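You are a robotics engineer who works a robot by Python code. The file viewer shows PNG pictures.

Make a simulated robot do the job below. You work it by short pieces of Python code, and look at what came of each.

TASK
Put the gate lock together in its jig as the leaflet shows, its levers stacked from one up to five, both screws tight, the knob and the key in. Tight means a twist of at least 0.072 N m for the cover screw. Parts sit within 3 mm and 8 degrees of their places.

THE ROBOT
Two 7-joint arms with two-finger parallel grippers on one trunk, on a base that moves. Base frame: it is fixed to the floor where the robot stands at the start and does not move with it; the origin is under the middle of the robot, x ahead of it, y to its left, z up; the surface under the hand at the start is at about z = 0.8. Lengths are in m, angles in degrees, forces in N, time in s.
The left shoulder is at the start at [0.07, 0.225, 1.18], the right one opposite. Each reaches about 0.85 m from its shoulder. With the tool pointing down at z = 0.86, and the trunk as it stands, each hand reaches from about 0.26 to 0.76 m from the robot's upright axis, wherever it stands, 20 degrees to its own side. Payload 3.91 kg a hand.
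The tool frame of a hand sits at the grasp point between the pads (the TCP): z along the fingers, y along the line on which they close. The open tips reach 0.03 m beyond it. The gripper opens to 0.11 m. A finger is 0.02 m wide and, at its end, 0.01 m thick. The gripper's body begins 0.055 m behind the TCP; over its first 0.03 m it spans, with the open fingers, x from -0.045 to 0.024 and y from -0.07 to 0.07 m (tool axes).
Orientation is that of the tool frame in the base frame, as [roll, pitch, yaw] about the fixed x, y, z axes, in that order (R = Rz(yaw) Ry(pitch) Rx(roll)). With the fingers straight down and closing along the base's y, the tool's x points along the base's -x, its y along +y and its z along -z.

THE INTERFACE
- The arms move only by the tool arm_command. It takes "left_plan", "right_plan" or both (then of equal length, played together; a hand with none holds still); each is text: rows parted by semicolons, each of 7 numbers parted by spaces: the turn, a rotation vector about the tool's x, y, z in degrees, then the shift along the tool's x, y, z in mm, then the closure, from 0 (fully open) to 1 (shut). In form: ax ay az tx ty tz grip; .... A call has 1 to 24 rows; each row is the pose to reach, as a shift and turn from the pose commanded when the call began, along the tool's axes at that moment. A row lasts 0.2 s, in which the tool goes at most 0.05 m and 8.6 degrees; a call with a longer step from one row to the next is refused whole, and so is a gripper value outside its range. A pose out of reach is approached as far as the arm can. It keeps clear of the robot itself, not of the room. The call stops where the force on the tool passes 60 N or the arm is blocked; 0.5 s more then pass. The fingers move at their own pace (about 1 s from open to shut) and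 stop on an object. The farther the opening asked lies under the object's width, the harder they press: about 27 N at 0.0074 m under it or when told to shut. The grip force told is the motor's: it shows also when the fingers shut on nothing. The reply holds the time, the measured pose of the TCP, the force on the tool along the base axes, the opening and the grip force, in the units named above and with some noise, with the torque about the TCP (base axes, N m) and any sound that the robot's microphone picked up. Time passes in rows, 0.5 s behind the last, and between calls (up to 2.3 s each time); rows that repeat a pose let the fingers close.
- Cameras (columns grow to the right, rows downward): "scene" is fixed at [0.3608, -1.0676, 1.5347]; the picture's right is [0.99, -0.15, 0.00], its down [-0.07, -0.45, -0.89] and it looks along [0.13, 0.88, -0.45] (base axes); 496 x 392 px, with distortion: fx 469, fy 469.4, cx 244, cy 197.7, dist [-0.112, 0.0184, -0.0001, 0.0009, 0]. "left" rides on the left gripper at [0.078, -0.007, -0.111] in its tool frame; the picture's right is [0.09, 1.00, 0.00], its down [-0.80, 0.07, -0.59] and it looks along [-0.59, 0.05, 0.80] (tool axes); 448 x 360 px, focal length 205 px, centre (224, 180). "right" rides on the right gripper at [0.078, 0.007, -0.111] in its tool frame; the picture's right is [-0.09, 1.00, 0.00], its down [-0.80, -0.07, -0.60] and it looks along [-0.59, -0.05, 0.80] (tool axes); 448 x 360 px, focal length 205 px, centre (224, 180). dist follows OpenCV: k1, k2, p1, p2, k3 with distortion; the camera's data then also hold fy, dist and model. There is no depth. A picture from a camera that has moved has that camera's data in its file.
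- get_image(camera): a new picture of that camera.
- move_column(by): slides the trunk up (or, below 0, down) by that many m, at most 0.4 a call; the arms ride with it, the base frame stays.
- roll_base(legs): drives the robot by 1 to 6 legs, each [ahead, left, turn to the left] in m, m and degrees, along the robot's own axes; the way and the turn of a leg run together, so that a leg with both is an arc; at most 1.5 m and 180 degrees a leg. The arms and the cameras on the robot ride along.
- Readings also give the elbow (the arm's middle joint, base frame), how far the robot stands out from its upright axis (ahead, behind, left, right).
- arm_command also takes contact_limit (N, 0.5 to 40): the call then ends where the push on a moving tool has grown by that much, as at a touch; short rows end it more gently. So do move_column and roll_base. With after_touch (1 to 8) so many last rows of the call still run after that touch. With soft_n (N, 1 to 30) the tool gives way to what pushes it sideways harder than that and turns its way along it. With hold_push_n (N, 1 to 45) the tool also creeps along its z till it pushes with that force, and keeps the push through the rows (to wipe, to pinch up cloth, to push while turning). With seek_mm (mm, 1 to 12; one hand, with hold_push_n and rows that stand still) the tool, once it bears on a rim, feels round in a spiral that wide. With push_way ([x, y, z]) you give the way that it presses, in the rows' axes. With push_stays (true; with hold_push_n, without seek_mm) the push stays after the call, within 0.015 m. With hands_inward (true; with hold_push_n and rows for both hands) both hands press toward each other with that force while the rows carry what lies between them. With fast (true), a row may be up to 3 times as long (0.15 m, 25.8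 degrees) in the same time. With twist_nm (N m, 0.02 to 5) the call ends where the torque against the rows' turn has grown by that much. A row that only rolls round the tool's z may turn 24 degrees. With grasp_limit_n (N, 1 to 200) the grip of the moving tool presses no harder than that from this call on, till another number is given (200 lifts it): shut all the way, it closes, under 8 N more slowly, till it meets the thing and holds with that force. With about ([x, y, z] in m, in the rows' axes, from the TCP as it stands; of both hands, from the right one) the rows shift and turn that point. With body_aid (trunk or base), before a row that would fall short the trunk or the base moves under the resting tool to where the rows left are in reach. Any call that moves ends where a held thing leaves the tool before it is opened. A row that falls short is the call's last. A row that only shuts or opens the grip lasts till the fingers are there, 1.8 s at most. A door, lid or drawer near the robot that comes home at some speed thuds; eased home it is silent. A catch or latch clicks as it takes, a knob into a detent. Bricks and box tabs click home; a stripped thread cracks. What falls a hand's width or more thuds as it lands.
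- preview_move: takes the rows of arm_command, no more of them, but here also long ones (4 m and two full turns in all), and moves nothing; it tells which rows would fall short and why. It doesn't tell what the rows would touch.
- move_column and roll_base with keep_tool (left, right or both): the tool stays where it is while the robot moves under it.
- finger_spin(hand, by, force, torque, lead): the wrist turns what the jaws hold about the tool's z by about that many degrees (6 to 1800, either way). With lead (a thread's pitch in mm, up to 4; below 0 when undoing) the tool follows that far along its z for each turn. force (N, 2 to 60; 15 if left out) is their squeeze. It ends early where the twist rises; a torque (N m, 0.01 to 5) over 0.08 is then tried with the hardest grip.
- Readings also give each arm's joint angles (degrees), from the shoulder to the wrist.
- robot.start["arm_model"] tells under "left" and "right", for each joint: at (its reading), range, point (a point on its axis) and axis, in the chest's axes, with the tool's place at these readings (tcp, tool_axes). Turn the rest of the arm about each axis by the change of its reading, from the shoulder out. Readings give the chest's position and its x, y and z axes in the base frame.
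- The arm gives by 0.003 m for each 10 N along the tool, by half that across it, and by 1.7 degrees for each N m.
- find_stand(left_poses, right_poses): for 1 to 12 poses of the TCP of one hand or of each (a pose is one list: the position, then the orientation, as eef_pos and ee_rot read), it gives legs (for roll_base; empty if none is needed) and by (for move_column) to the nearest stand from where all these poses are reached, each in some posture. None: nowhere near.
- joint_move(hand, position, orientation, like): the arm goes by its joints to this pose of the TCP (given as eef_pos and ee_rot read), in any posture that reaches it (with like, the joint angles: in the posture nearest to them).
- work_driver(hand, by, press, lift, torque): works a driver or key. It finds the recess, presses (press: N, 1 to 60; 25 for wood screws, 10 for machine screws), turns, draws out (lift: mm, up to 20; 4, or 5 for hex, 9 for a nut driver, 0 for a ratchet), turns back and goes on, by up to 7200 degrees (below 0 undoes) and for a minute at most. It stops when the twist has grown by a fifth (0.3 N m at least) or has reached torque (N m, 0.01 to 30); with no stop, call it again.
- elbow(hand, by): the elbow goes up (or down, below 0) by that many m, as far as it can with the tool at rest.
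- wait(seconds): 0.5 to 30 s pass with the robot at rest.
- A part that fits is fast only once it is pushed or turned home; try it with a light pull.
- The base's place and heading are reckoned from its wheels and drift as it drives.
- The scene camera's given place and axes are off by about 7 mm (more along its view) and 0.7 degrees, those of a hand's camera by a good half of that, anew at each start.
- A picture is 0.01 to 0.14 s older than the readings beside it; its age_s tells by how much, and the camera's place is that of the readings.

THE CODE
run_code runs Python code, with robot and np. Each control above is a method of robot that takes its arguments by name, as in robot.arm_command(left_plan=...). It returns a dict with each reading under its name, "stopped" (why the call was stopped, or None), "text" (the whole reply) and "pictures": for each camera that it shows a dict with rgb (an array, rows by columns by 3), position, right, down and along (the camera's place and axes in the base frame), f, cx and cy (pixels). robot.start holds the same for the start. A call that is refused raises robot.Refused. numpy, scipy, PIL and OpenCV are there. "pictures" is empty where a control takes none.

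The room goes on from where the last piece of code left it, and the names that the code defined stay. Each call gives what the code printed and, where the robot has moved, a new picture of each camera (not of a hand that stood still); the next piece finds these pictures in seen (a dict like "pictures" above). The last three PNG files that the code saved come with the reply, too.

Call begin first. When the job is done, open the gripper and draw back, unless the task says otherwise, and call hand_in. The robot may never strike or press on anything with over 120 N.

Request:
begin()

```text
The code runs in /workdir/runs/start0.
clock: 0.0
left_eef_pos: [0.355, 0.3677, 1.1433]
left_ee_rot: [-179.9, 0.0, 179.9]
left_wrist_force: [-0.8, 0.2, -0.3]
left_torque: [0.03, 0.0, 0.01]
left_grip_width: 0.1101
left_grip_force: 0.1
left_joint angles: [7.4, 135.3, 10.6, 117.1, -81.7, 48.0, 122.2]
left_elbow: [0.0632, 0.4345, 1.3954]
right_eef_pos: [0.4394, 0.0597, 1.1137]
right_ee_rot: [-179.9, -0.1, -180.0]
right_wrist_force: [-0.5, -0.1, 0.2]
right_torque: [0.0, 0.01, 0.01]
right_grip_width: 0.1099
right_grip_force: 0.1
right_joint angles: [147.9, -4.2, -124.2, 90.0, -49.2, 57.6, -172.2]
right_elbow: [0.2371, -0.1871, 1.4272]
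trunk travel left (down, up): [-0.675, 0.265]
robot x, y, heading: [0.0021, -0.0032, -0.1]
stands out: [0.485, 0.265, 0.514, 0.286]
chest position: [0.0012, -0.0005, 1.1807]
chest axes: [[1.0, 0.0, -0.0015], [0.0, 1.0, -0.0009], [0.0015, 0.0009, 1.0]]
at 0 s; pictures: scene, right, left
```

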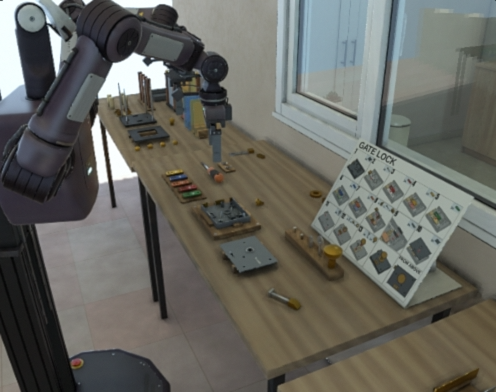

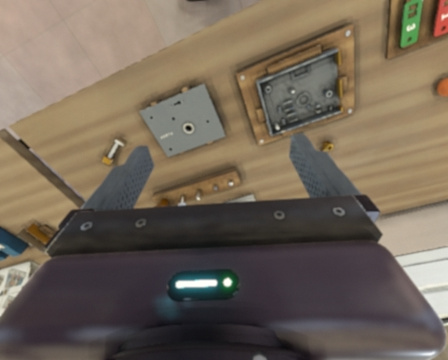

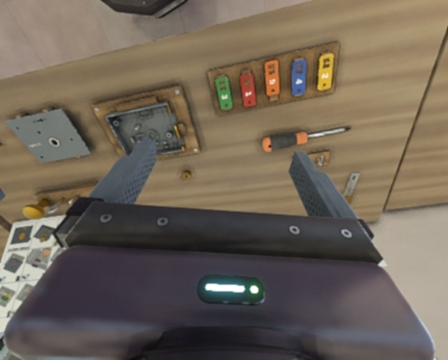

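```python
import numpy as np, cv2, os, time
from PIL import Image
print(os.getcwd())
print(robot.start.keys())
for k,v in robot.start['pictures'].items():
    print(k,{a:(b if a!='rgb' else b.shape) for a,b in v.items()})
print(robot.start['arm_model'])
def save(img,name,scale=2,box=None):
    if box is not None:
        img=img[box[1]:box[3],box[0]:box[2]]
    im=cv2.resize(np.ascontiguousarray(img),None,fx=scale,fy=scale,interpolation=cv2.INTER_CUBIC)
    Image.fromarray(im).save(name)
P=robot.start['pictures']
save(P['scene']['rgb'],'a.png',6,(300,130,480,320))
save(P['scene']['rgb'],'b.png',5,(140,130,360,320))
print([m for m in dir(robot) if not m.startswith('_')])
```

```text
/workdir/runs/start0
dict_keys(['stopped', 'text', 'clock', 'left_eef_pos', 'left_ee_rot', 'left_wrist_force', 'left_torque', 'left_grip_width', 'left_grip_force', 'left_joint angles', 'left_elbow', 'right_eef_pos', 'right_ee_rot', 'right_wrist_force', 'right_torque', 'right_grip_width', 'right_grip_force', 'right_joint angles', 'right_elbow', 'trunk travel left (down, up)', 'robot x, y, heading', 'stands out', 'chest position', 'chest axes', 'pictures', 'arm_model'])
scene {'position': array([ 0.3608, -1.0676,  1.5347]), 'right': array([ 0.9889, -0.1489,  0.    ]), 'down': array([-0.0676, -0.4486, -0.8912]), 'along': array([ 0.1327,  0.8812, -0.4537]), 'f': 469.0, 'cx': 244.0, 'cy': 197.7, 'fy': 469.4, 'dist': array([-1.12e-01,  1.84e-02, -1.00e-04,  9.00e-04,  0.00e+00]), 'model': 'radial', 'age_s': 0.113, 'rgb': (392, 496, 3)}
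right {'position': array([0.3588, 0.0674, 1.2253]), 'right': array([8.87e-02, 9.96e-01, 2.00e-04]), 'down': array([ 0.8005, -0.0715,  0.595 ]), 'along': array([ 0.5927, -0.0526, -0.8038]), 'f': 204.7, 'cx': 224.0, 'cy': 180.0, 'age_s': 0.111, 'rgb': (360, 448, 3)}
left {'position': array([0.2772, 0.3604, 1.2564]), 'right': array([-8.96e-02,  9.96e-01, -8.00e-04]), 'down': array([0.8013, 0.0725, 0.5939]), 'along': array([ 0.5915,  0.0525, -0.8045]), 'f': 204.7, 'cx': 224.0, 'cy': 180.0, 'age_s': 0.106, 'rgb': (360, 448, 3)}
{'left': {'at': [7.35, 135.27, 10.57, 117.09, -81.72, 47.99, 122.22], 'range': [[-66.0, 170.0], [-23.0, 147.0], [-147.0, 147.0], [2.0, 144.0], [-84.0, 84.0], [-115.0, 115.0], [-172.0, 172.0]], 'point': [[0.0682, 0.1539, -0.0003], [0.0682, 0.2239, -0.0002], [0.06, 0.2872, 0.0633], [0.0598, 0.4322, 0.2164], [0.3219, 0.3192, 0.2045], [0.3517, 0.3663, 0.1544], [0.3519, 0.3663, 0.0994]], 'axis': [[0.0, -1.0, -0.0009], [0.9916, -0.0001, 0.1294], [0.092, -0.7031, -0.7051], [0.2714, 0.699, -0.6616], [-0.3545, -0.5665, -0.7439], [-0.8464, 0.5326, -0.0022], [-0.0026, 0.0, 1.0]], 'slides': [False, False, False, False, False, False, False], 'tcp': [0.3522, 0.3663, -0.0356], 'tool_axes': [[-1.0, -0.0007, -0.0026], [-0.0007, 1.0, 0.0], [0.0026, 0.0, -1.0]]}, 'right': {'at': [147.91, -4.15, -124.17, 90.04, -49.21, 57.61, -172.17], 'range': [[-66.0, 170.0], [-23.0, 147.0], [-147.0, 147.0], [2.0, 144.0], [-84.0, 84.0], [-115.0, 115.0], [-172.0, 172.0]], 'point': [[0.0682, -0.1561, -0.0005], [0.0682, -0.2261, -0.0006], [0.1158, -0.2196, 0.0755], [0.2357, -0.1881, 0.2462], [0.3729, 0.0486, 0.1639], [0.4357, 0.0573, 0.1238], [0.4358, 0.0574, 0.0688]], 'axis': [[0.0, -1.0, -0.0009], [0.848, 0.0005, -0.53], [0.5286, 0.0717, 0.8458], [-0.7232, 0.5598, 0.4045], [0.5289, 0.0722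, 0.8456], [-0.1363, 0.9907, 0.0007], [0.0021, 0.001, -1.0]], 'slides': [False, False, False, False, False, False, False], 'tcp': [0.4361, 0.0575, -0.0662], 'tool_axes': [[-1.0, -0.0001, -0.0021], [-0.0001, 1.0, 0.001], [0.0021, 0.001, -1.0]]}}
['Refused', 'start']
at 0 s; pictures: a.png, b.png
```

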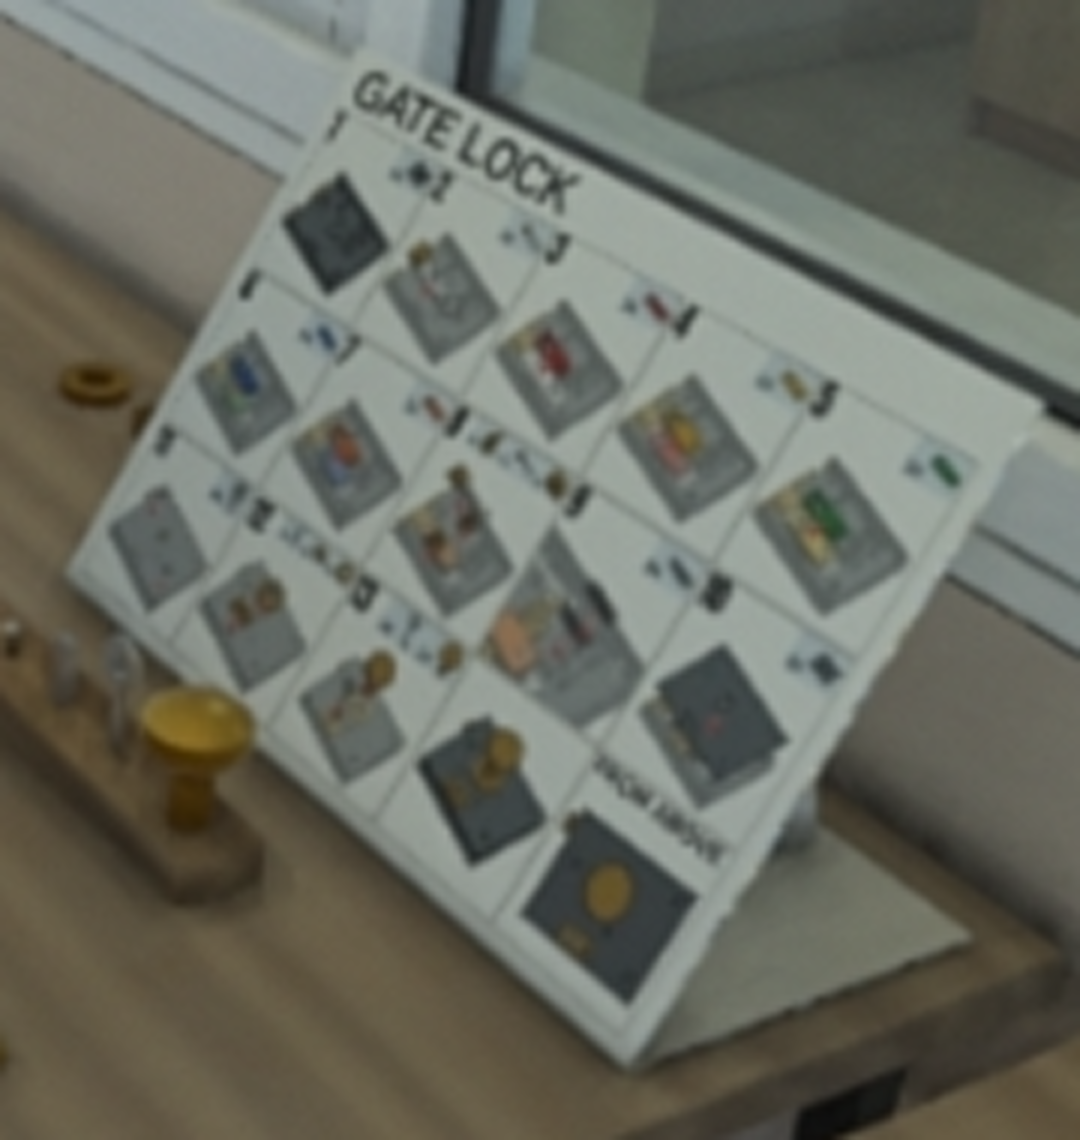

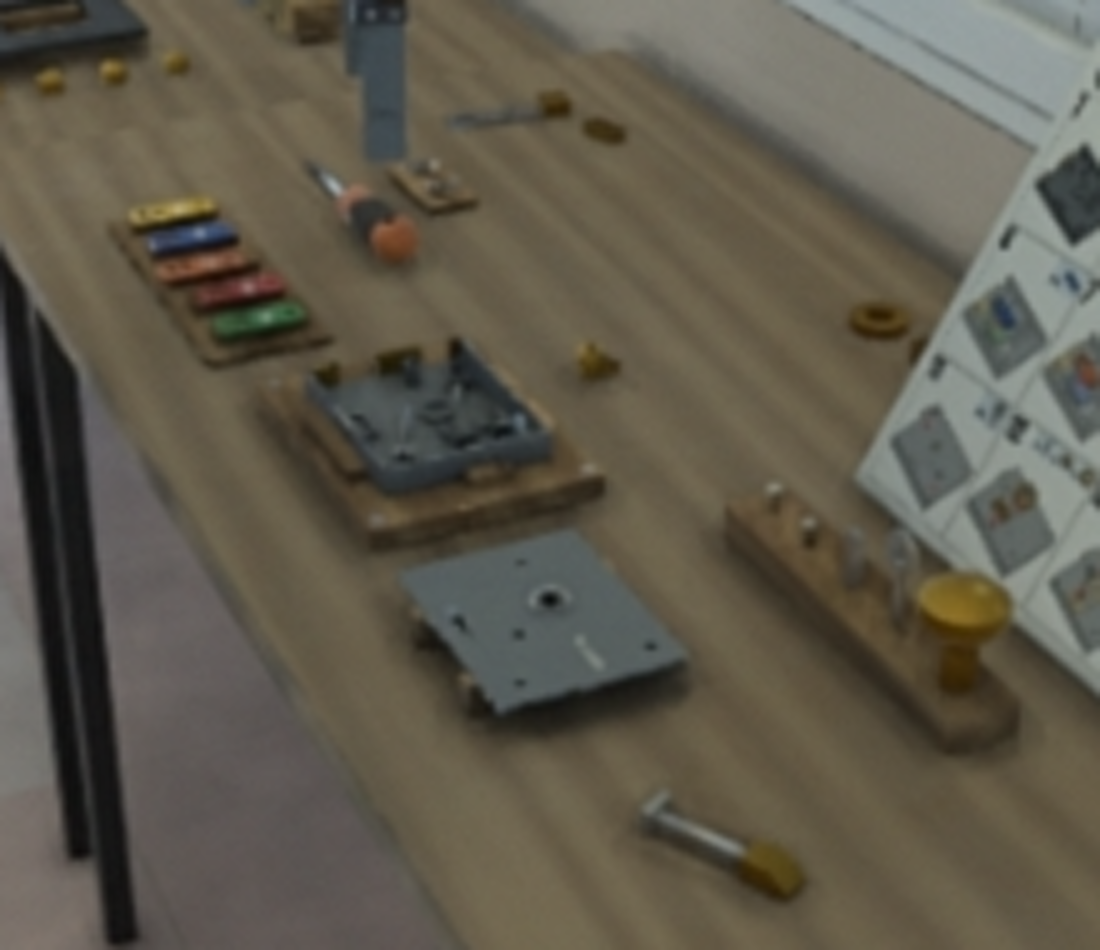

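```python
from scipy.spatial.transform import Rotation as Rot
np.set_printoptions(precision=4,suppress=True,linewidth=160)
def ray(c,u,v):
    if 'dist' in c:
        K=np.array([[c['f'],0,c['cx']],[0,c.get('fy',c['f']),c['cy']],[0,0,1]])
        p=cv2.undistortPoints(np.array([[[u,v]]],float),K,np.array(c['dist']))[0,0]
        x,y=p
    else:
        x=(u-c['cx'])/c['f'];y=(v-c['cy'])/c['f']
    d=x*np.array(c['right'])+y*np.array(c['down'])+np.array(c['along'])
    return np.array(c['position']),d/np.linalg.norm(d)
def onz(c,u,v,z):
    o,d=ray(c,u,v); return o+d*(z-o[2])/d[2]
def proj(c,p):
    q=np.array(p)-c['position']
    x=q@c['right']/(q@c['along']);y=q@c['down']/(q@c['along'])
    if 'dist' in c:
        k1,k2,p1,p2,k3=c['dist'];r2=x*x+y*y
        g=1+k1*r2+k2*r2*r2+k3*r2**3
        x,y=x*g+2*p1*x*y+p2*(r2+2*x*x),y*g+p1*(r2+2*y*y)+2*p2*x*y
    return np.array([c['cx']+c['f']*x,c['cy']+c.get('fy',c['f'])*y])
def tri(obs):
    A=np.zeros((3,3));b=np.zeros(3)
    for c,u,v in obs:
        o,d=ray(c,u,v);M=np.eye(3)-np.outer(d,d);A+=M;b+=M@o
    p=np.linalg.solve(A,b)
    return p,[np.round(proj(c,p)-[u,v],1) for c,u,v in obs]
S,Rr,L=P['scene'],P['right'],P['left']
print('cover hole',tri([(S,250,250),(Rr,188,128),(L,54,142)]))
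print('brass',tri([(S,259,202),(Rr,327,146),(L,186,175)]))
print('driver end',tri([(S,219,178),(L,267,144)]))
for n,uv in dict(bolt=(284,298),knob=(332,258),leafL=(311,225),leafR=(404,307),green=(191,194),yellow=(174,172),jig=(226,216),ring=(316,194),dead=(245,152),edge1=(265,370),edge2=(135,165),corner=(478,295)).items():
    print(n,onz(S,*uv,0.8))
```

```text
cover hole (array([ 0.5248, -0.0161,  0.8261]), [array([-3.9,  2.6]), array([2.9, 4.3]), array([-1.8,  1.4])])
brass (array([0.6038, 0.2861, 0.8083]), [array([-3.3,  2.8]), array([1.6, 4.5]), array([-0.3,  1.4])])
driver end (array([0.4944, 0.4823, 0.8196]), [array([-2.1,  1.3]), array([0. , 3.8])])
bolt [ 0.5919 -0.1886  0.8   ]
knob [ 0.7618 -0.0406  0.8   ]
leafL [0.7536 0.1438 0.8   ]
leafR [ 0.8692 -0.269   0.8   ]
green [0.3958 0.4154 0.8   ]
yellow [0.3396 0.6171 0.8   ]
jig [0.4993 0.2401 0.8   ]
ring [0.8302 0.35   0.8   ]
dead [0.644  0.7842 0.8   ]
edge1 [ 0.5032 -0.4065  0.8   ]
edge2 [0.1841 0.712  0.8   ]
corner [ 1.0763 -0.2602  0.8   ]
at 0 s; pictures: none, as the robot has not moved
```

```python
ST=dict(robot.start)
GR={'left':0.0,'right':0.0}
LOG=[]
def upd(r):
    global ST
    for k,v in r.items():
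        if k!='pictures': ST[k]=v
    return r
def pose(h):
    return np.array(ST[h+'_eef_pos'],float),Rot.from_euler('xyz',ST[h+'_ee_rot'],degrees=True)
def show(h=None):
    for hh in ([h] if h else ['left','right']):
        print(hh,'p',ST[hh+'_eef_pos'],'r',ST[hh+'_ee_rot'],'F',ST[hh+'_wrist_force'],'T',ST[hh+'_torque'],'w',ST[hh+'_grip_width'],'gf',ST[hh+'_grip_force'],'| stop',ST.get('stopped'))
def down(yaw,tilt=0,lean=0):
    # fingers down; yaw 0: closing along base y, camera on the robot's side. tilt>0 swings the fingers away from the camera side
    return Rot.from_euler('z',yaw,degrees=True)*Rot.from_euler('y',-tilt,degrees=True)*Rot.from_euler('x',lean,degrees=True)*Rot.from_matrix(np.diag([-1.,1,-1]))
def rows_to(h,p,R,grip,step=0.04,astep=7.5,n=None,start=None):
    p0,R0=pose(h) if start is None else start
    dp=R0.inv().apply(np.array(p)-p0); dr=(R0.inv()*R).as_rotvec(degrees=True)
    if n is None: n=int(max(1,np.ceil(np.linalg.norm(dp)/step),np.ceil(np.linalg.norm(dr)/astep)))
    return [list(dr*i/n)+list(dp*1000*i/n)+[grip] for i in range(1,n+1)]
def fmt(rows): return '; '.join(' '.join('%.3f'%x for x in r) for r in rows)
def cmd(h,rows,**kw):
    r=robot.arm_command(**{h+'_plan':fmt(rows)},**kw); GR[h]=rows[-1][6]
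    return upd(r)
def go(h,p=None,R=None,grip=None,step=0.04,astep=7.5,hold=0,quiet=False,**kw):
    p0,R0=pose(h)
    p=p0 if p is None else np.array(p,float); R=R0 if R is None else R
    g=GR[h] if grip is None else grip
    while True:
        rows=rows_to(h,p,R,g,step,astep)
        last=len(rows)+hold<=24
        if last: rows+= [rows[-1]]*hold
        else: rows=rows[:min(24,len(rows)-1)]
        r=cmd(h,rows,**kw)
        if last or r['stopped']: break
    if not quiet or r['stopped']: show(h)
    return r
def pic(c):
    r=robot.get_image(camera=c); upd(r); return r['pictures'][c]
for i in range(4):
    r=robot.wait(seconds=0.5); upd(r); show()
print(r['text'])
r=robot.get_image(camera='left');print(r.keys(), r['text'])
```

```text
left p [0.3551, 0.368, 1.1431] r [-179.8, -0.1, 179.9] F [0.2, -0.4, 0.3] T [-0.01, -0.02, 0.03] w 0.1101 gf 0.1 | stop None
right p [0.4394, 0.06, 1.1138] r [-179.9, -0.1, -180.0] F [-0.7, 0.4, 0.2] T [0.03, 0.0, 0.01] w 0.1099 gf 0.1 | stop None
left p [0.3551, 0.368, 1.1431] r [-179.8, -0.1, 179.9] F [-0.3, 0.5, -0.2] T [-0.02, 0.01, 0.01] w 0.1101 gf 0.1 | stop None
right p [0.4394, 0.06, 1.1137] r [-179.9, -0.1, -180.0] F [-0.3, 0.4, -0.6] T [-0.02, 0.01, 0.02] w 0.1099 gf 0.1 | stop None
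left p [0.3551, 0.3679, 1.1431] r [-179.8, -0.1, 179.9] F [-0.8, 0.0, 0.2] T [-0.02, 0.02, 0.01] w 0.1101 gf 0.3 | stop None
right p [0.4394, 0.06, 1.1137] r [-179.9, -0.1, -180.0] F [0.4, -0.3, -0.2] T [-0.01, 0.02, 0.03] w 0.1099 gf 0.0 | stop None
left p [0.3551, 0.3679, 1.1431] r [-179.8, -0.1, 179.9] F [-0.2, 0.6, -1.2] T [-0.01, 0.01, 0.03] w 0.1101 gf 0.1 | stop None
right p [0.4394, 0.06, 1.1137] r [-179.9, -0.1, -180.0] F [0.6, 0.3, -0.5] T [-0.02, 0.01, 0.0] w 0.1099 gf 0.1 | stop None
clock: 2.0
left_eef_pos: [0.3551, 0.3679, 1.1431]
left_ee_rot: [-179.8, -0.1, 179.9]
left_wrist_force: [-0.2, 0.6, -1.2]
left_mean force: [0.19, -0.15, 0.12]
left_torque: [-0.01, 0.01, 0.03]
left_grip_width: 0.1101
left_grip_force: 0.1
left_joint angles: [7.3, 135.3, 10.5, 117.0, -81.7, 48.0, 122.1]
left_elbow: [0.0632, 0.4345, 1.3954]
right_eef_pos: [0.4394, 0.06, 1.1137]
right_ee_rot: [-179.9, -0.1, -180.0]
right_wrist_force: [0.6, 0.3, -0.5]
right_mean force: [0.06, -0.28, 0.22]
right_torque: [-0.02, 0.01, 0.0]
right_grip_width: 0.1099
right_grip_force: 0.1
right_joint angles: [147.9, -4.3, -124.2, 89.9, -49.2, 57.7, -172.2]
right_elbow: [0.2392, -0.1878, 1.4267]
trunk travel left (down, up): [-0.675, 0.265]
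robot x, y, heading: [0.0021, -0.0032, -0.1]
stands out: [0.485, 0.265, 0.514, 0.286]
chest position: [0.0012, -0.0005, 1.1807]
chest axes: [[1.0, 0.0, -0.0015], [0.0, 1.0, -0.0009], [0.0015, 0.0009, 1.0]]
dict_keys(['stopped', 'text', 'taken', 'pictures']) taken
at 2 s; pictures: scene
```

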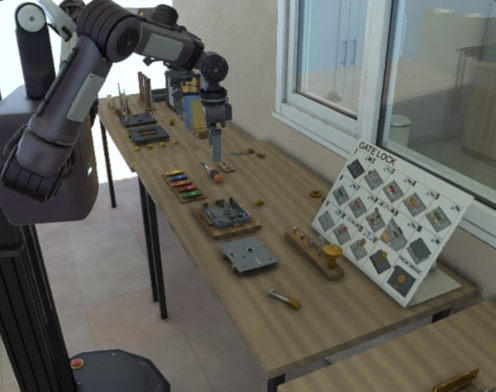

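```python
BL=onz(S,311,226,0.8);BR=onz(S,404.5,307.5,0.8)
e=(BR-BL)/np.linalg.norm(BR-BL); 
def onplane(c,u,v,p0,n):
    o,d=ray(c,u,v); return o+d*((p0-o)@n)/(d@n)
TL=onplane(S,360,139,BL,e);TR=onplane(S,474,197.5,BR,e)
print(BL,BR,TL,TR,e,np.linalg.norm(TL-BL),np.linalg.norm(TR-BR),np.linalg.norm(BR-BL))
up=(TR-BR)/np.linalg.norm(TR-BR); nrm=np.cross(e,up);print(up,nrm,np.degrees(np.arcsin(up[2])))
# FK
AM=robot.start['arm_model']
def fk(h,q):
    m=AM[h];T=np.eye(4);pts=[]
    for i in range(7):
        a=np.array(m['axis'][i]);a=a/np.linalg.norm(a);p=np.array(m['point'][i])
        pts.append(T[:3,:3]@p+T[:3,3])
        Rm=Rot.from_rotvec(a*np.radians(q[i]-m['at'][i])).as_matrix()
        Ti=np.eye(4);Ti[:3,:3]=Rm;Ti[:3,3]=p-Rm@p;T=T@Ti
    C=np.array(ST['chest axes']).T;cp=np.array(ST['chest position'])
    p=C@(T[:3,:3]@np.array(m['tcp'])+T[:3,3])+cp
    R=C@T[:3,:3]@np.array(m['tool_axes']).T
    return p,Rot.from_matrix(R),[C@x+cp for x in pts]
print(fk('right',ST['right_joint angles'])[0],fk('left',ST['left_joint angles'])[0])
from scipy.optimize import least_squares
def ik(h,p,R,q0,w=0.02):
    rg=np.array(AM[h]['range']);mid=rg.mean(1);half=(rg[:,1]-rg[:,0])/2
    def f(q):
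        pp,RR,_=fk(h,q)
        return np.r_[(pp-p)*1000,(RR*R.inv()).as_rotvec(degrees=True)*3,w*50*((q-mid)/half)**3]
    s=least_squares(f,np.clip(q0,rg[:,0]+1,rg[:,1]-1),bounds=(rg[:,0],rg[:,1]),max_nfev=60)
    return s.x,np.linalg.norm(s.fun[:6]),np.min(np.minimum(s.x-rg[:,0],rg[:,1]-s.x))
def iks(h,p,R,n=12):
    rg=np.array(AM[h]['range']);out=[];rs=np.random.RandomState(0)
    for i in range(n):
        q,e,m=ik(h,np.array(p),R,rs.uniform(rg[:,0],rg[:,1]))
        if e<1 and all(np.abs(q-o[0]).max()>15 for o in out): out.append((q,e,m))
    return out
for h,p in [('right',[0.52,0.0,0.95]),('left',[0.5,0.25,0.9])]:
    for q,e_,m in iks(h,p,down(16)): print(h,q.round(0),round(m),fk(h,q)[2][3])
```

```text
[0.7519 0.1378 0.8   ] [ 0.8696 -0.271   0.8   ] [0.8979 0.1798 1.0619] [ 1.0168 -0.2286  1.063 ] [ 0.2766 -0.961   0.    ] 0.30275668853075094 0.30442462711061774 0.4253888343378524
[0.4837 0.1392 0.8641] [-0.8304 -0.239   0.5033] 59.77816088326028
[0.4373 0.0575 1.1137] [0.3535 0.3662 1.1442]
right [ 113.    4. -118.   78.  -69.   28.  148.] 15 [ 0.3498 -0.2274  1.2888]
at 2 s; pictures: none, as the robot has not moved
```

```python
TH=16.0
nT=np.array([np.cos(np.radians(TH)),np.sin(np.radians(TH)),0]);tT=np.array([-nT[1],nT[0],0])
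def nt(p): return np.array([p@nT,p@tT,p[2]])
def W(n,t,z): return n*nT+t*tT+np.array([0,0,z])
print('legs',nt(onz(S,164,318,0)),nt(onz(S,156,301,0)),nt(onz(S,112,207,0)))
r=upd(robot.roll_base(legs=[[0,0,16],[0.07,0,0]]));print(r['text'])
```

```text
legs [0.4215 0.6122 0.    ] [0.4201 0.7524 0.    ] [0.4046 1.8699 0.    ]
clock: 4.7
left_eef_pos: [0.3068, 0.4694, 1.1445]
left_ee_rot: [-180.0, 0.0, -164.3]
left_wrist_force: [0.3, -1.0, 0.7]
left_torque: [-0.02, -0.02, 0.01]
left_grip_width: 0.1101
left_grip_force: 0.0
left_joint angles: [7.3, 135.3, 10.5, 117.0, -81.7, 48.0, 122.1]
left_elbow: [0.0104, 0.4538, 1.3956]
right_eef_pos: [0.4707, 0.1947, 1.114]
right_ee_rot: [-179.9, 0.0, -164.2]
right_wrist_force: [0.4, 0.2, 0.0]
right_torque: [0.0, 0.0, 0.0]
right_grip_width: 0.1099
right_grip_force: 0.1
right_joint angles: [147.9, -4.3, -124.2, 90.0, -49.2, 57.7, -172.2]
right_elbow: [0.3438, -0.097, 1.4257]
trunk travel left (down, up): [-0.675, 0.265]
robot x, y, heading: [0.0632, 0.0186, 15.7]
stands out: [0.484, 0.265, 0.514, 0.286]
chest position: [0.0658, 0.0205, 1.1813]
chest axes: [[0.963, 0.2695, -0.0009], [-0.2695, 0.963, -0.0009], [0.0007, 0.0011, 1.0]]
at 5 s; pictures: scene, right, left
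```

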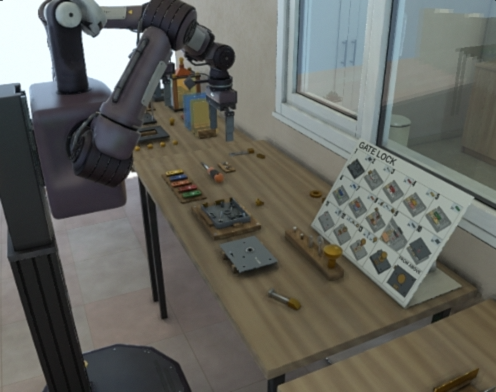

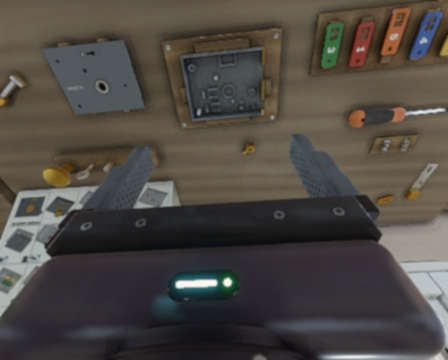

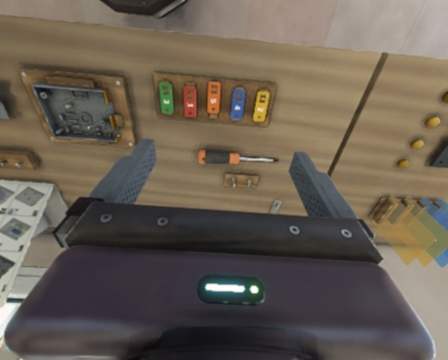

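```python
def ik(h,p,R,q0,w=1.0):
    rg=np.array(AM[h]['range']);mid=rg.mean(1);half=(rg[:,1]-rg[:,0])/2
    def f(q):
        pp,RR,_=fk(h,q)
        return np.r_[(pp-p)*1000,(RR*R.inv()).as_rotvec(degrees=True)*3,w*((q-mid)/half)**3]
    s=least_squares(f,np.clip(q0,rg[:,0]+1,rg[:,1]-1),bounds=(rg[:,0],rg[:,1]),max_nfev=150)
    return s.x,np.linalg.norm(s.fun[:6]),np.min(np.minimum(s.x-rg[:,0],rg[:,1]-s.x))
def iks(h,p,R,n=14):
    rg=np.array(AM[h]['range']);out=[];rs=np.random.RandomState(0)
    for i in range(n):
        q,e,m=ik(h,np.array(p),R,rs.uniform(rg[:,0],rg[:,1]))
        if e<2 and all(np.abs(q-o[0]).max()>15 for o in out): out.append((q,e,m))
    return out
t0=time.time()
print(nt(BL),nt(BR),nt(TL),nt(TR))
for h,p,R in [('right',W(0.74,-0.29,1.0),down(16,45)),('right',W(0.76,-0.29,0.95),down(16,45)),('right',W(0.54,0.06,0.85),down(16)),('left',W(0.54,0.06,0.85),down(16)),('right',W(0.54,-0.2,0.85),down(16)),('left',W(0.5,0.4,0.85),down(16))]:
    print(h,nt(p))
    for q,e_,m in iks(h,p,R): print('   ',q.round(0),round(m),nt(fk(h,q)[2][3]))
print(time.time()-t0)
```

```text
[ 0.7608 -0.0748  0.8   ] [ 0.7612 -0.5002  0.8   ] [ 0.9126 -0.0746  1.0619] [ 0.9144 -0.5     1.063 ]
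right [ 0.74 -0.29  1.  ]
    [ 35.   5.  14.  91. -48. -79.  34.] 28 [ 0.3224 -0.2588  0.9477]
    [ 79.  55. -73.  90. -57. -28. 111.] 27 [ 0.3203 -0.4605  1.152 ]
    [ 126.  -23.  141.   93.   36.  -11. -159.] 0 [ 0.3734 -0.1207  1.3326]
right [ 0.76 -0.29  0.95]
    [ 34.  19.  -0.  84. -48. -64.  49.] 36 [ 0.3116 -0.3239  0.9581]
    [ 61.  49. -54.  83. -52. -35.  96.] 32 [ 0.3241 -0.4404  1.0888]
    [ 116.  -23.  138.   86.   34.  -15. -154.] 0 [ 0.3965 -0.1216  1.289 ]
right [0.54 0.06 0.85]
    [ 114.  -13. -136.   82.  -41.   29. -172.] 0 [ 0.4068 -0.146   1.2841]
    [  27.  -11.  -42.   84.   25. -113.   18.] 2 [ 0.2803 -0.1538  0.9271]
left [0.54 0.06 0.85]
right [ 0.54 -0.2   0.85]
left [0.5  0.4  0.85]
    [124.   0. 145. 106.  30.  20. 170.] 2 [0.3967 0.2365 1.3344]
    [  97.   73. -111.  100.  -75.   -0.  117.] 9 [0.2447 0.5062 1.1865]
    [ 101.  -18.  116.  102.   66.    6. -172.] 0 [0.4252 0.1473 1.2271]
13.026449203491211
at 5 s; pictures: none, as the robot has not moved
```

```python
def rodr(a,t):
    K=np.array([[0,-a[2],a[1]],[a[2],0,-a[0]],[-a[1],a[0],0]]);return np.eye(3)+np.sin(t)*K+(1-np.cos(t))*K@K
_AX={h:np.array([np.array(a)/np.linalg.norm(a) for a in AM[h]['axis']]) for h in AM}
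_PT={h:np.array(AM[h]['point']) for h in AM}
def fkj(h,q,dz=0):
    m=AM[h];C=np.array(ST['chest axes']).T;R=C.copy();t=np.array(ST['chest position'])+[0,0,dz];pts=[];ax=[]
    for i in range(7):
        a=_AX[h][i];p=_PT[h][i];pts.append(R@p+t);ax.append(R@a)
        Rm=rodr(a,np.radians(q[i]-m['at'][i]));t=t+R@(p-Rm@p);R=R@Rm
    p=R@np.array(m['tcp'])+t
    pts=np.array(pts);ax=np.array(ax)
    return p,R@np.array(m['tool_axes']).T,np.vstack([np.cross(ax,p-pts).T,0.2*ax.T]),pts
def ik(h,p,R,q0,dz=0):
    rg=np.array(AM[h]['range']);mid=rg.mean(1);half=(rg[:,1]-rg[:,0])/2;q=np.array(q0,float);Rt=R.as_matrix()
    for it in range(120):
        pp,RR,J,pts=fkj(h,q,dz)
        e=np.r_[p-pp,0.2*cv2.Rodrigues(Rt@RR.T)[0].ravel()]
        x=(q-mid)/half
        w=1/(1+20*np.abs(x)**8)
        Ji=(J*w).T@np.linalg.inv((J*w)@J.T+1e-5*np.eye(6))
        dq=Ji@e
        if it<105:
            Jp=np.linalg.pinv(J);dq=dq+(np.eye(7)-Jp@J)@(-0.3*x**7)
        s=np.abs(dq).max()
        if s>0.3:dq*=0.3/s
        q=np.clip(q+np.degrees(dq),rg[:,0],rg[:,1])
    return q,np.linalg.norm(e)*1000,np.min(np.minimum(q-rg[:,0],rg[:,1]-q))
def iks(h,p,R,n=24,dz=0,pr=True):
    rg=np.array(AM[h]['range']);out=[];rs=np.random.RandomState(0)
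    for i in range(n):
        q,e,m=ik(h,np.array(p),R,rs.uniform(rg[:,0],rg[:,1]),dz)
        if e<2 and all(np.abs(q-o[0]).max()>25 for o in out): out.append((q,e,m))
    out.sort(key=lambda o:-o[2])
    if pr:
        print(h,nt(np.array(p)))
        for q,e_,m in out: print('   ',q.round(0),round(m),nt(fkj(h,q,dz)[3][3]))
    return out
t0=time.time()
for h,p,R in [('right',W(0.54,0.06,0.85),down(16)),('left',W(0.54,0.06,0.85),down(16)),('right',W(0.54,-0.2,0.85),down(16)),('left',W(0.5,0.4,0.85),down(16))]:
    iks(h,p,R)
print(time.time()-t0)
for h,p in [('right',W(0.54,-0.2,0.85)),('left',W(0.54,0.06,0.85))]:
    print(robot.preview_move(**{h+'_plan':fmt(rows_to(h,p,down(16),0,n=4))})['text'])
```

```text
right [0.54 0.06 0.85]
    [ 115.  -14. -139.   82.  -37.   31. -169.] 3 [ 0.4021 -0.1392  1.2906]
    [  25.  -12.  -39.   84.   19. -113.   22.] 2 [ 0.2748 -0.1501  0.9251]
left [0.54 0.06 0.85]
right [ 0.54 -0.2   0.85]
left [0.5  0.4  0.85]
    [-46. 124.  15. 104. -50.  14. 128.] 20 [0.2777 0.47   1.2857]
    [  95.   73. -109.  100.  -76.   -1.  116.] 8 [0.244  0.5065 1.1836]
    [  97.  -20.  111.  101.   71.    3. -170.] 2 [0.4256 0.1399 1.2074]
    [123.  -1. 144. 106.  32.  20. 171.] 1 [0.3985 0.232  1.3315]
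7.062430143356323
right hand would fall short: row 3, 4 (row 3: joint 3, 7 at its end (1 is at the shoulder); short by 0.084 m and 0.0 degrees; another posture of the arm reaches the last pose; with body_aid the robot looks for a place from which the rows are in reach)
left hand would fall short: row 3, 4 (row 3: the arm would meet the other arm; short by 0.045 m and 0.0 degrees; the last pose is in reach with the trunk moved by 0.1 m; with body_aid the robot looks for a place from which the rows are in reach)
at 5 s; pictures: scene
```

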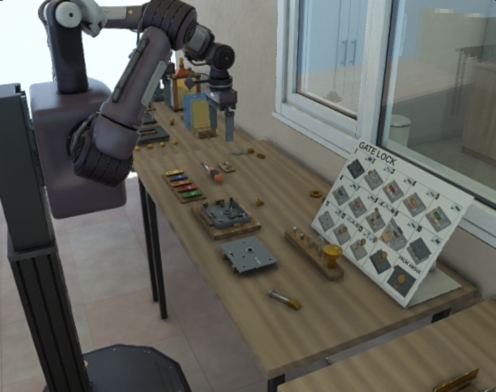

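```python
for yaw in [196,106,-74]:
  print('YAW',yaw)
  for h,p in [('right',W(0.54,0.06,0.85)),('left',W(0.54,0.06,0.85)),('right',W(0.54,-0.2,0.85)),('left',W(0.5,0.4,0.85))]:
    iks(h,p,down(yaw),n=12)
```

```text
YAW 196
right [0.54 0.06 0.85]
    [  98.   -4. -114.   75.  -68.   14.  -10.] 16 [ 0.4324 -0.189   1.2129]
    [  21.  -17.  -29.   85.   -9. -112. -139.] 3 [ 0.2566 -0.1284  0.9231]
left [0.54 0.06 0.85]
    [  99.   19. -115.   93.  -67.    8.  -16.] 17 [0.4265 0.3017 1.22  ]
right [ 0.54 -0.2   0.85]
    [  99.   41. -115.  100.  -70.    4.  -32.] 14 [ 0.3707 -0.4101  1.2103]
    [-66. 147.  43. 103. -54.  13. -25.] 0 [ 0.3772 -0.3785  1.2732]
left [0.5  0.4  0.85]
    [-45. 126.  13. 104. -47.  15. -51.] 21 [0.2816 0.4641 1.2938]
    [108. -14. 124. 103.  58.  11.   4.] 9 [0.422  0.1645 1.2604]
    [  96.   73. -109.  100.  -76.   -1.  -64.] 8 [0.2441 0.5065 1.1844]
YAW 106
right [0.54 0.06 0.85]
    [  98.   -4. -114.   75.  -68.   13.   80.] 16 [ 0.4325 -0.1891  1.2126]
    [  25.  -12.  -39.   85.   19. -113.  -67.] 2 [ 0.2745 -0.1499  0.925 ]
left [0.54 0.06 0.85]
    [ 100.   18. -116.   93.  -67.    8. -105.] 17 [0.4265 0.3009 1.2219]
right [ 0.54 -0.2   0.85]
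    [  99.   41. -115.  100.  -70.    4.   58.] 14 [ 0.3707 -0.4102  1.2103]
    [-66. 147.  43. 103. -54.  13.  65.] 0 [ 0.3772 -0.3785  1.2732]
left [0.5  0.4  0.85]
    [ -44.  130.    8.  105.  -42.   17. -138.] 17 [0.2896 0.4515 1.3085]
    [  99.   73. -114.  100.  -75.    0. -153.] 9 [0.2453 0.5059 1.1895]
    [108. -14. 124. 103.  58.  10. -86.] 9 [0.4221 0.1642 1.2599]
YAW -74
right [0.54 0.06 0.85]
    [  98.   -4. -115.   76.  -67.   14. -100.] 17 [ 0.4322 -0.1883  1.2144]
    [  26.  -11.  -41.   84.   24. -113.  109.] 2 [ 0.2793 -0.1532  0.9267]
left [0.54 0.06 0.85]
    [  99.   19. -115.   93.  -67.    8.   74.] 17 [0.4265 0.3016 1.2199]
right [ 0.54 -0.2   0.85]
    [ 100.   41. -116.  100.  -69.    4. -122.] 15 [ 0.3711 -0.409   1.2137]
    [ -66.  147.   43.  103.  -54.   13. -115.] 0 [ 0.3772 -0.3785  1.2732]
left [0.5  0.4  0.85]
    [-45. 126.  13. 104. -47.  15.  39.] 21 [0.2816 0.4641 1.2937]
    [108. -14. 125. 103.  57.  11.  94.] 9 [0.4218 0.1651 1.2614]
    [  96.   73. -110.  100.  -76.   -1.   26.] 8 [0.2442 0.5064 1.1846]
at 5 s; pictures: none, as the robot has not moved
```

```python
def jm(h,p,R,like=None):
    kw={} if like is None else {'like':[float(x) for x in like]}
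    r=robot.joint_move(hand=h,position=[float(x) for x in p],orientation=[float(x) for x in R.as_euler('xyz',degrees=True)],**kw);upd(r);show(h);print(ST[h+'_joint angles']);return r
o=iks('right',W(0.56,-0.27,1.08),down(196,-45))
o2=iks('right',W(0.76,-0.29,0.98),down(196,-70))
o3=iks('right',W(0.76,-0.29,0.90),down(196,-55))
```

```text
right [ 0.56 -0.27  1.08]
    [-16. 118.  29. 133. -55. -12. -31.] 11 [ 0.1922 -0.4859  1.3191]
    [ 120.   75. -100.  131.  -74.  -19.  -36.] 10 [ 0.221  -0.5095  1.2274]
    [  20.   17.   -5.  134.   40. -111.  154.] 4 [ 0.2518 -0.3126  0.9178]
right [ 0.76 -0.29  0.98]
    [  41.   55.  -48.   97.   -9.  -36. -107.] 47 [ 0.266  -0.463   1.0514]
    [ 68.  61. -83.  97.  -5. -35. -91.] 47 [ 0.2848 -0.4794  1.1224]
    [-60. 138.  25.  97.   5. -35. -51.] 6 [ 0.3412 -0.421   1.2795]
    [ 26. -19.  28.  97. -10. -49. 155.] 4 [ 0.2775 -0.135   0.9315]
right [ 0.76 -0.29  0.9 ]
    [  41.   48.  -45.   87.  -26.  -37. -104.] 57 [ 0.2835 -0.4394  1.0308]
    [ 66.  55. -81.  87. -22. -31. -84.] 57 [ 0.3078 -0.4605  1.1084]
    [ 27. -18.  26.  88.   3. -56. 146.] 5 [ 0.2844 -0.1425  0.9329]
    [-66. 146.  24.  88.  -5. -23. -39.] 0 [ 0.373  -0.3881  1.2674]
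    [108. -23. 141.  87.  22. -31.  29.] 0 [ 0.4082 -0.1208  1.2535]
at 5 s; pictures: none, as the robot has not moved
```

```python
r=jm('right',W(0.62,-0.27,1.07),down(196,-55),like=[95,70,-95,115,-45,-25,-55])
```

```text
right p [0.6702, -0.0885, 1.0707] r [-179.7, -54.8, 15.9] F [-0.6, 0.0, 0.9] T [0.0, -0.06, -0.03] w 0.1099 gf 0.1 | stop None
[102.9, 73.7, -91.2, 125.0, -58.9, -31.8, -48.0]
at 8 s; pictures: scene, right
```

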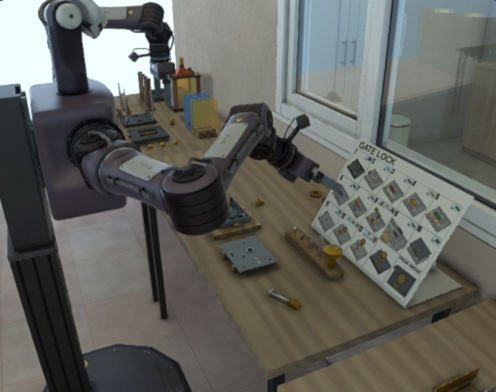

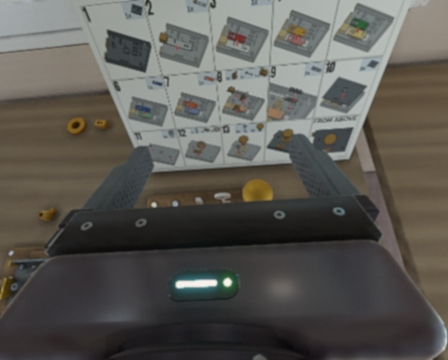

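```python
IM={}
def snap(h,name,n=1):
    cs=[pic(h) for i in range(n)]
    c=dict(cs[0]); c['rgb']=np.mean([x['rgb'].astype(np.float32) for x in cs],0).round().astype(np.uint8)
    for k in ['position','right','down','along']: c[k]=np.mean([x[k] for x in cs],0)
    if h!='scene': c['tp'],c['tR']=pose(h); c['w']=ST[h+'_grip_width']
    c['h']=h
    IM[name]=c; return c
snap('right','L0')
go('right',W(0.66,-0.20,1.0),down(196,-80),hold=2);snap('right','L1')
go('right',W(0.66,-0.38,1.0),down(196,-80),hold=2);snap('right','L2')
save(IM['L1']['rgb'],'a.png',3,(0,0,448,220));save(IM['L2']['rgb'],'b.png',3,(0,0,448,220))
```

```text
right p [0.6899, -0.0093, 0.9976] r [179.5, -80.0, 16.4] F [0.0, -0.2, -0.9] T [-0.01, -0.02, -0.02] w 0.1099 gf 0.2 | stop None
right p [0.7407, -0.1833, 1.0041] r [179.6, -80.0, 16.3] F [0.7, 0.3, -0.4] T [0.02, 0.01, 0.04] w 0.1099 gf 0.1 | stop None
at 12 s; pictures: scene, right, a.png, b.png
```

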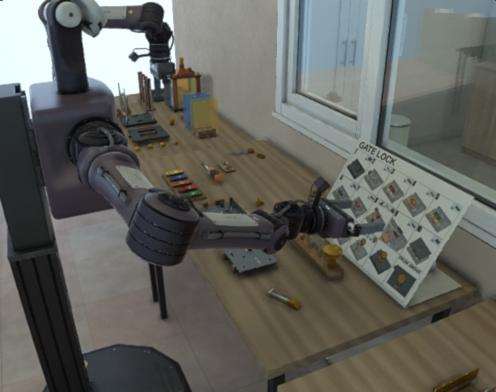

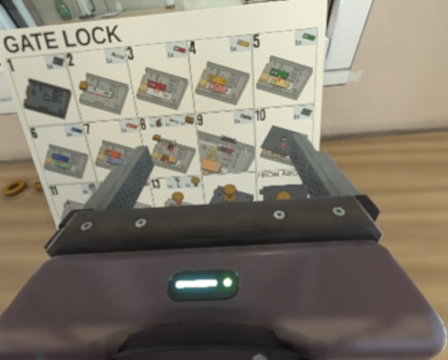

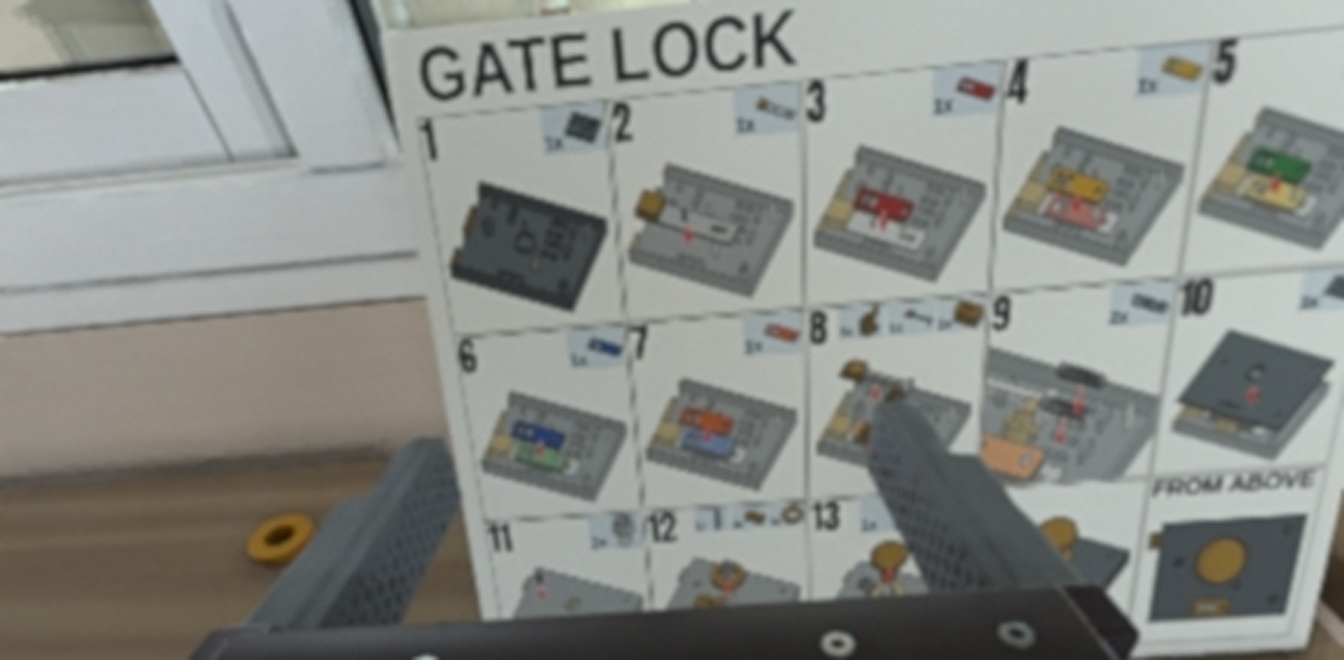

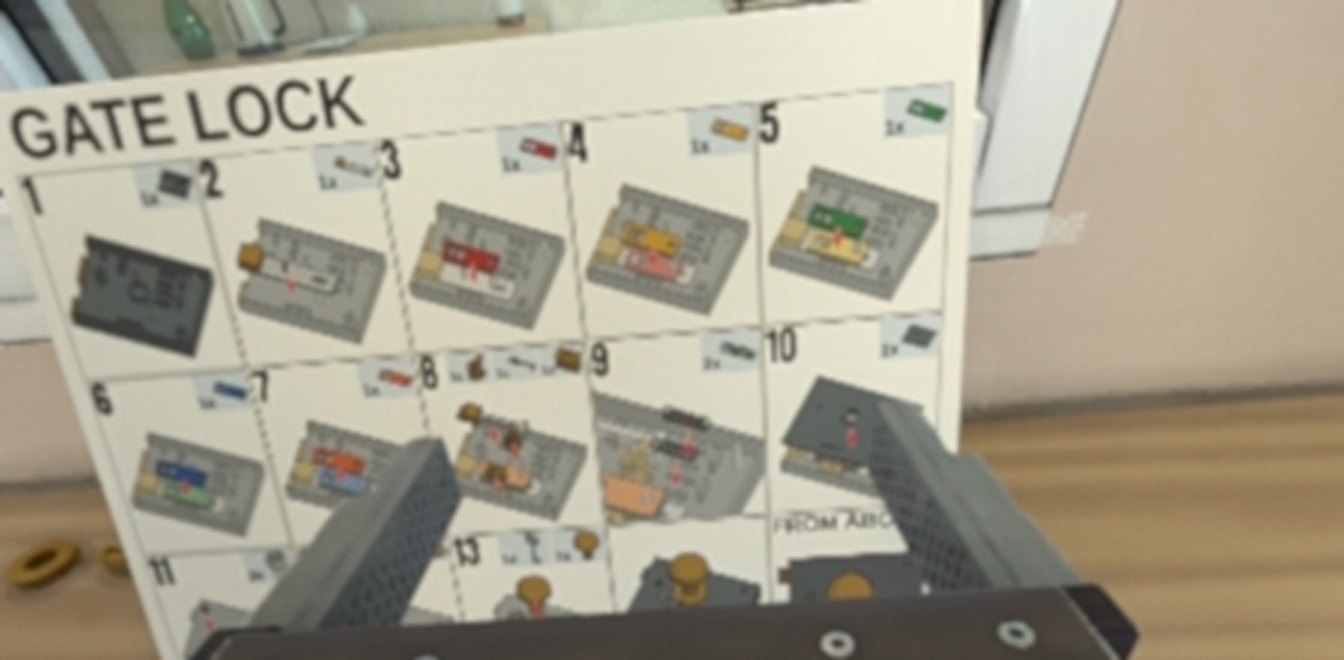

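```python
def px(x,y,s=3,box=(0,0)): return ((x+0.5)/s-0.5+box[0],(y+0.5)/s-0.5+box[1])
def T2(*a,s=3):
    p,e=tri([(IM[n],)+px(x,y,s) for n,x,y in a]);print(nt(p),e);return p
A=T2(('L1',416,119),('L2',18,176));B=T2(('L1',1214,40),('L2',753,102));C=T2(('L1',1150,478),('L2',767,515));D=T2(('L1',483,522),('L2',143,556))
eu=(B-A+C-D);eu/=np.linalg.norm(eu);ev=(A-D+B-C);ev-=eu*(ev@eu);ev/=np.linalg.norm(ev);en=np.cross(eu,ev)
print(nt(eu),nt(ev),nt(en),np.linalg.norm(B-A)/4,np.linalg.norm(A-D)/2)
```

```text
[ 0.8725 -0.0959  1.0388] [array([0.1, 0.3]), array([-0.2, -0.3])]
[ 0.8684 -0.4187  1.0375] [array([ 0.1, -0.3]), array([0. , 0.2])]
[ 0.7811 -0.4176  0.8853] [array([-0., -0.]), array([0., 0.])]
[ 0.7838 -0.0942  0.8865] [array([0. , 0.1]), array([ 0. , -0.1])]
[-0.0106 -0.9999 -0.0039] [ 0.5004 -0.0086  0.8657] [-0.8657  0.0072  0.5005] 0.08070543184503287 0.08813085381841423
at 12 s; pictures: none, as the robot has not moved
```

```python
PW,PH=0.0807,0.0881
def sheet(u,v,d=0): return A+eu*u-ev*v+en*d
def rect(c,o,ex,ey,w,h,s):
    # image of the plane o+ex*x+ey*y ; s px per mm
    X,Y=np.meshgrid(np.arange(int(w*1000*s))/s/1000,np.arange(int(h*1000*s))/s/1000)
    q=o-c['position']+X[...,None]*ex+Y[...,None]*ey
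    z=q@c['along'];u=c['cx']+c['f']*(q@c['right'])/z;v=c['cy']+c['f']*(q@c['down'])/z
    return cv2.remap(c['rgb'],u.astype(np.float32),v.astype(np.float32),cv2.INTER_LANCZOS4)
Rn=down(196,-60)
go('right',sheet(3.0*PW,1.5*PH+0.03,0.09),Rn)
go('right',sheet(3.0*PW,1.5*PH+0.035,0.052),Rn,hold=2);c=snap('right','L3',4)
Image.fromarray(rect(c,sheet(2*PW,PH),eu,-ev,2*PW,PH,8)).save('a.png')
```

```text
right p [0.7764, -0.1271, 0.9422] r [-179.9, -60.2, 16.0] F [0.2, -0.1, 0.1] T [0.0, -0.03, 0.01] w 0.1099 gf 0.0 | stop None
right p [0.8058, -0.1186, 0.916] r [-179.9, -60.2, 16.0] F [-0.1, 0.4, 0.9] T [0.03, 0.03, 0.0] w 0.1099 gf 0.1 | stop None
at 14 s; pictures: scene, right, a.png
```

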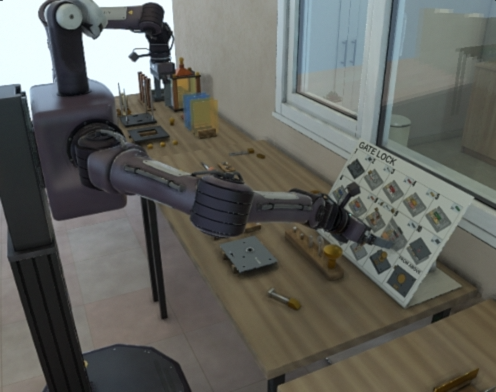

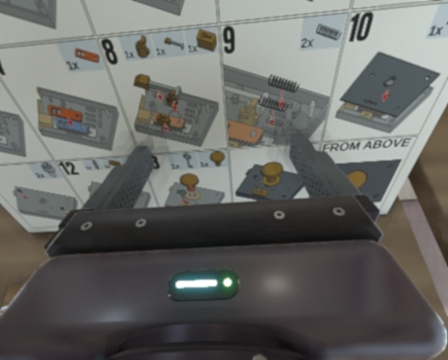

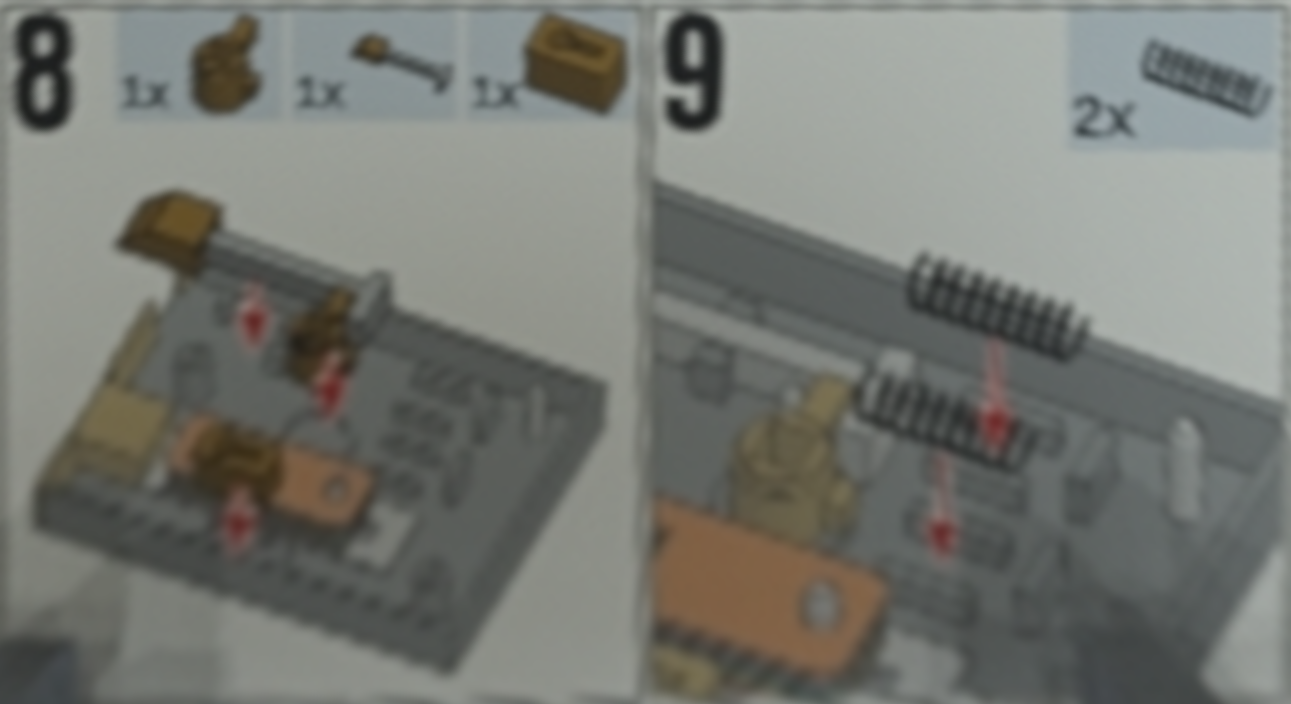

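```python
def enh(im,sig=4,k=1.0,gam=0.8):
    f=im.astype(np.float32);f=f+k*(f-cv2.GaussianBlur(f,(0,0),sig))
    lo,hi=np.percentile(f,0.3),np.percentile(f,99.7)
    return (np.clip((f-lo)/(hi-lo),0,1)**gam*255).astype(np.uint8)
go('right',sheet(3.0*PW,0.5*PH+0.03,0.07),Rn)
go('right',sheet(3.0*PW,0.5*PH+0.04,0.052),Rn,hold=2);c=snap('right','L4',4)
Image.fromarray(enh(rect(c,sheet(2*PW,0),eu,-ev,2*PW,PH,8))).save('b.png')
go('right',sheet(1.0*PW,0.5*PH+0.04,0.052),Rn,hold=2);c=snap('right','L5',4)
Image.fromarray(enh(rect(c,sheet(0,0),eu,-ev,2*PW,PH,8))).save('a.png')
go('right',sheet(1.0*PW,1.5*PH+0.035,0.052),Rn,hold=2);c=snap('right','L6',4)
Image.fromarray(enh(rect(c,sheet(0,PH),eu,-ev,2*PW,PH,8))).save('c.png')
```

```text
right p [0.834, -0.1113, 1.0117] r [179.8, -59.6, 16.3] F [0.5, 0.2, 0.5] T [0.0, -0.02, -0.01] w 0.1099 gf 0.0 | stop None
right p [0.8423, -0.1082, 0.9901] r [-179.6, -60.1, 15.3] F [0.2, 0.2, -0.9] T [0.03, 0.01, 0.0] w 0.1099 gf 0.1 | stop None
right p [0.8047, 0.0483, 0.9909] r [179.4, -59.9, 16.7] F [0.2, 1.4, -0.5] T [0.02, -0.01, 0.01] w 0.1099 gf 0.0 | stop None
right p [0.7618, 0.0375, 0.9202] r [-180.0, -60.1, 16.2] F [0.1, -0.3, 0.6] T [0.02, 0.04, 0.0] w 0.1099 gf 0.1 | stop None
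at 19 s; pictures: scene, right, b.png, a.png, c.png
```

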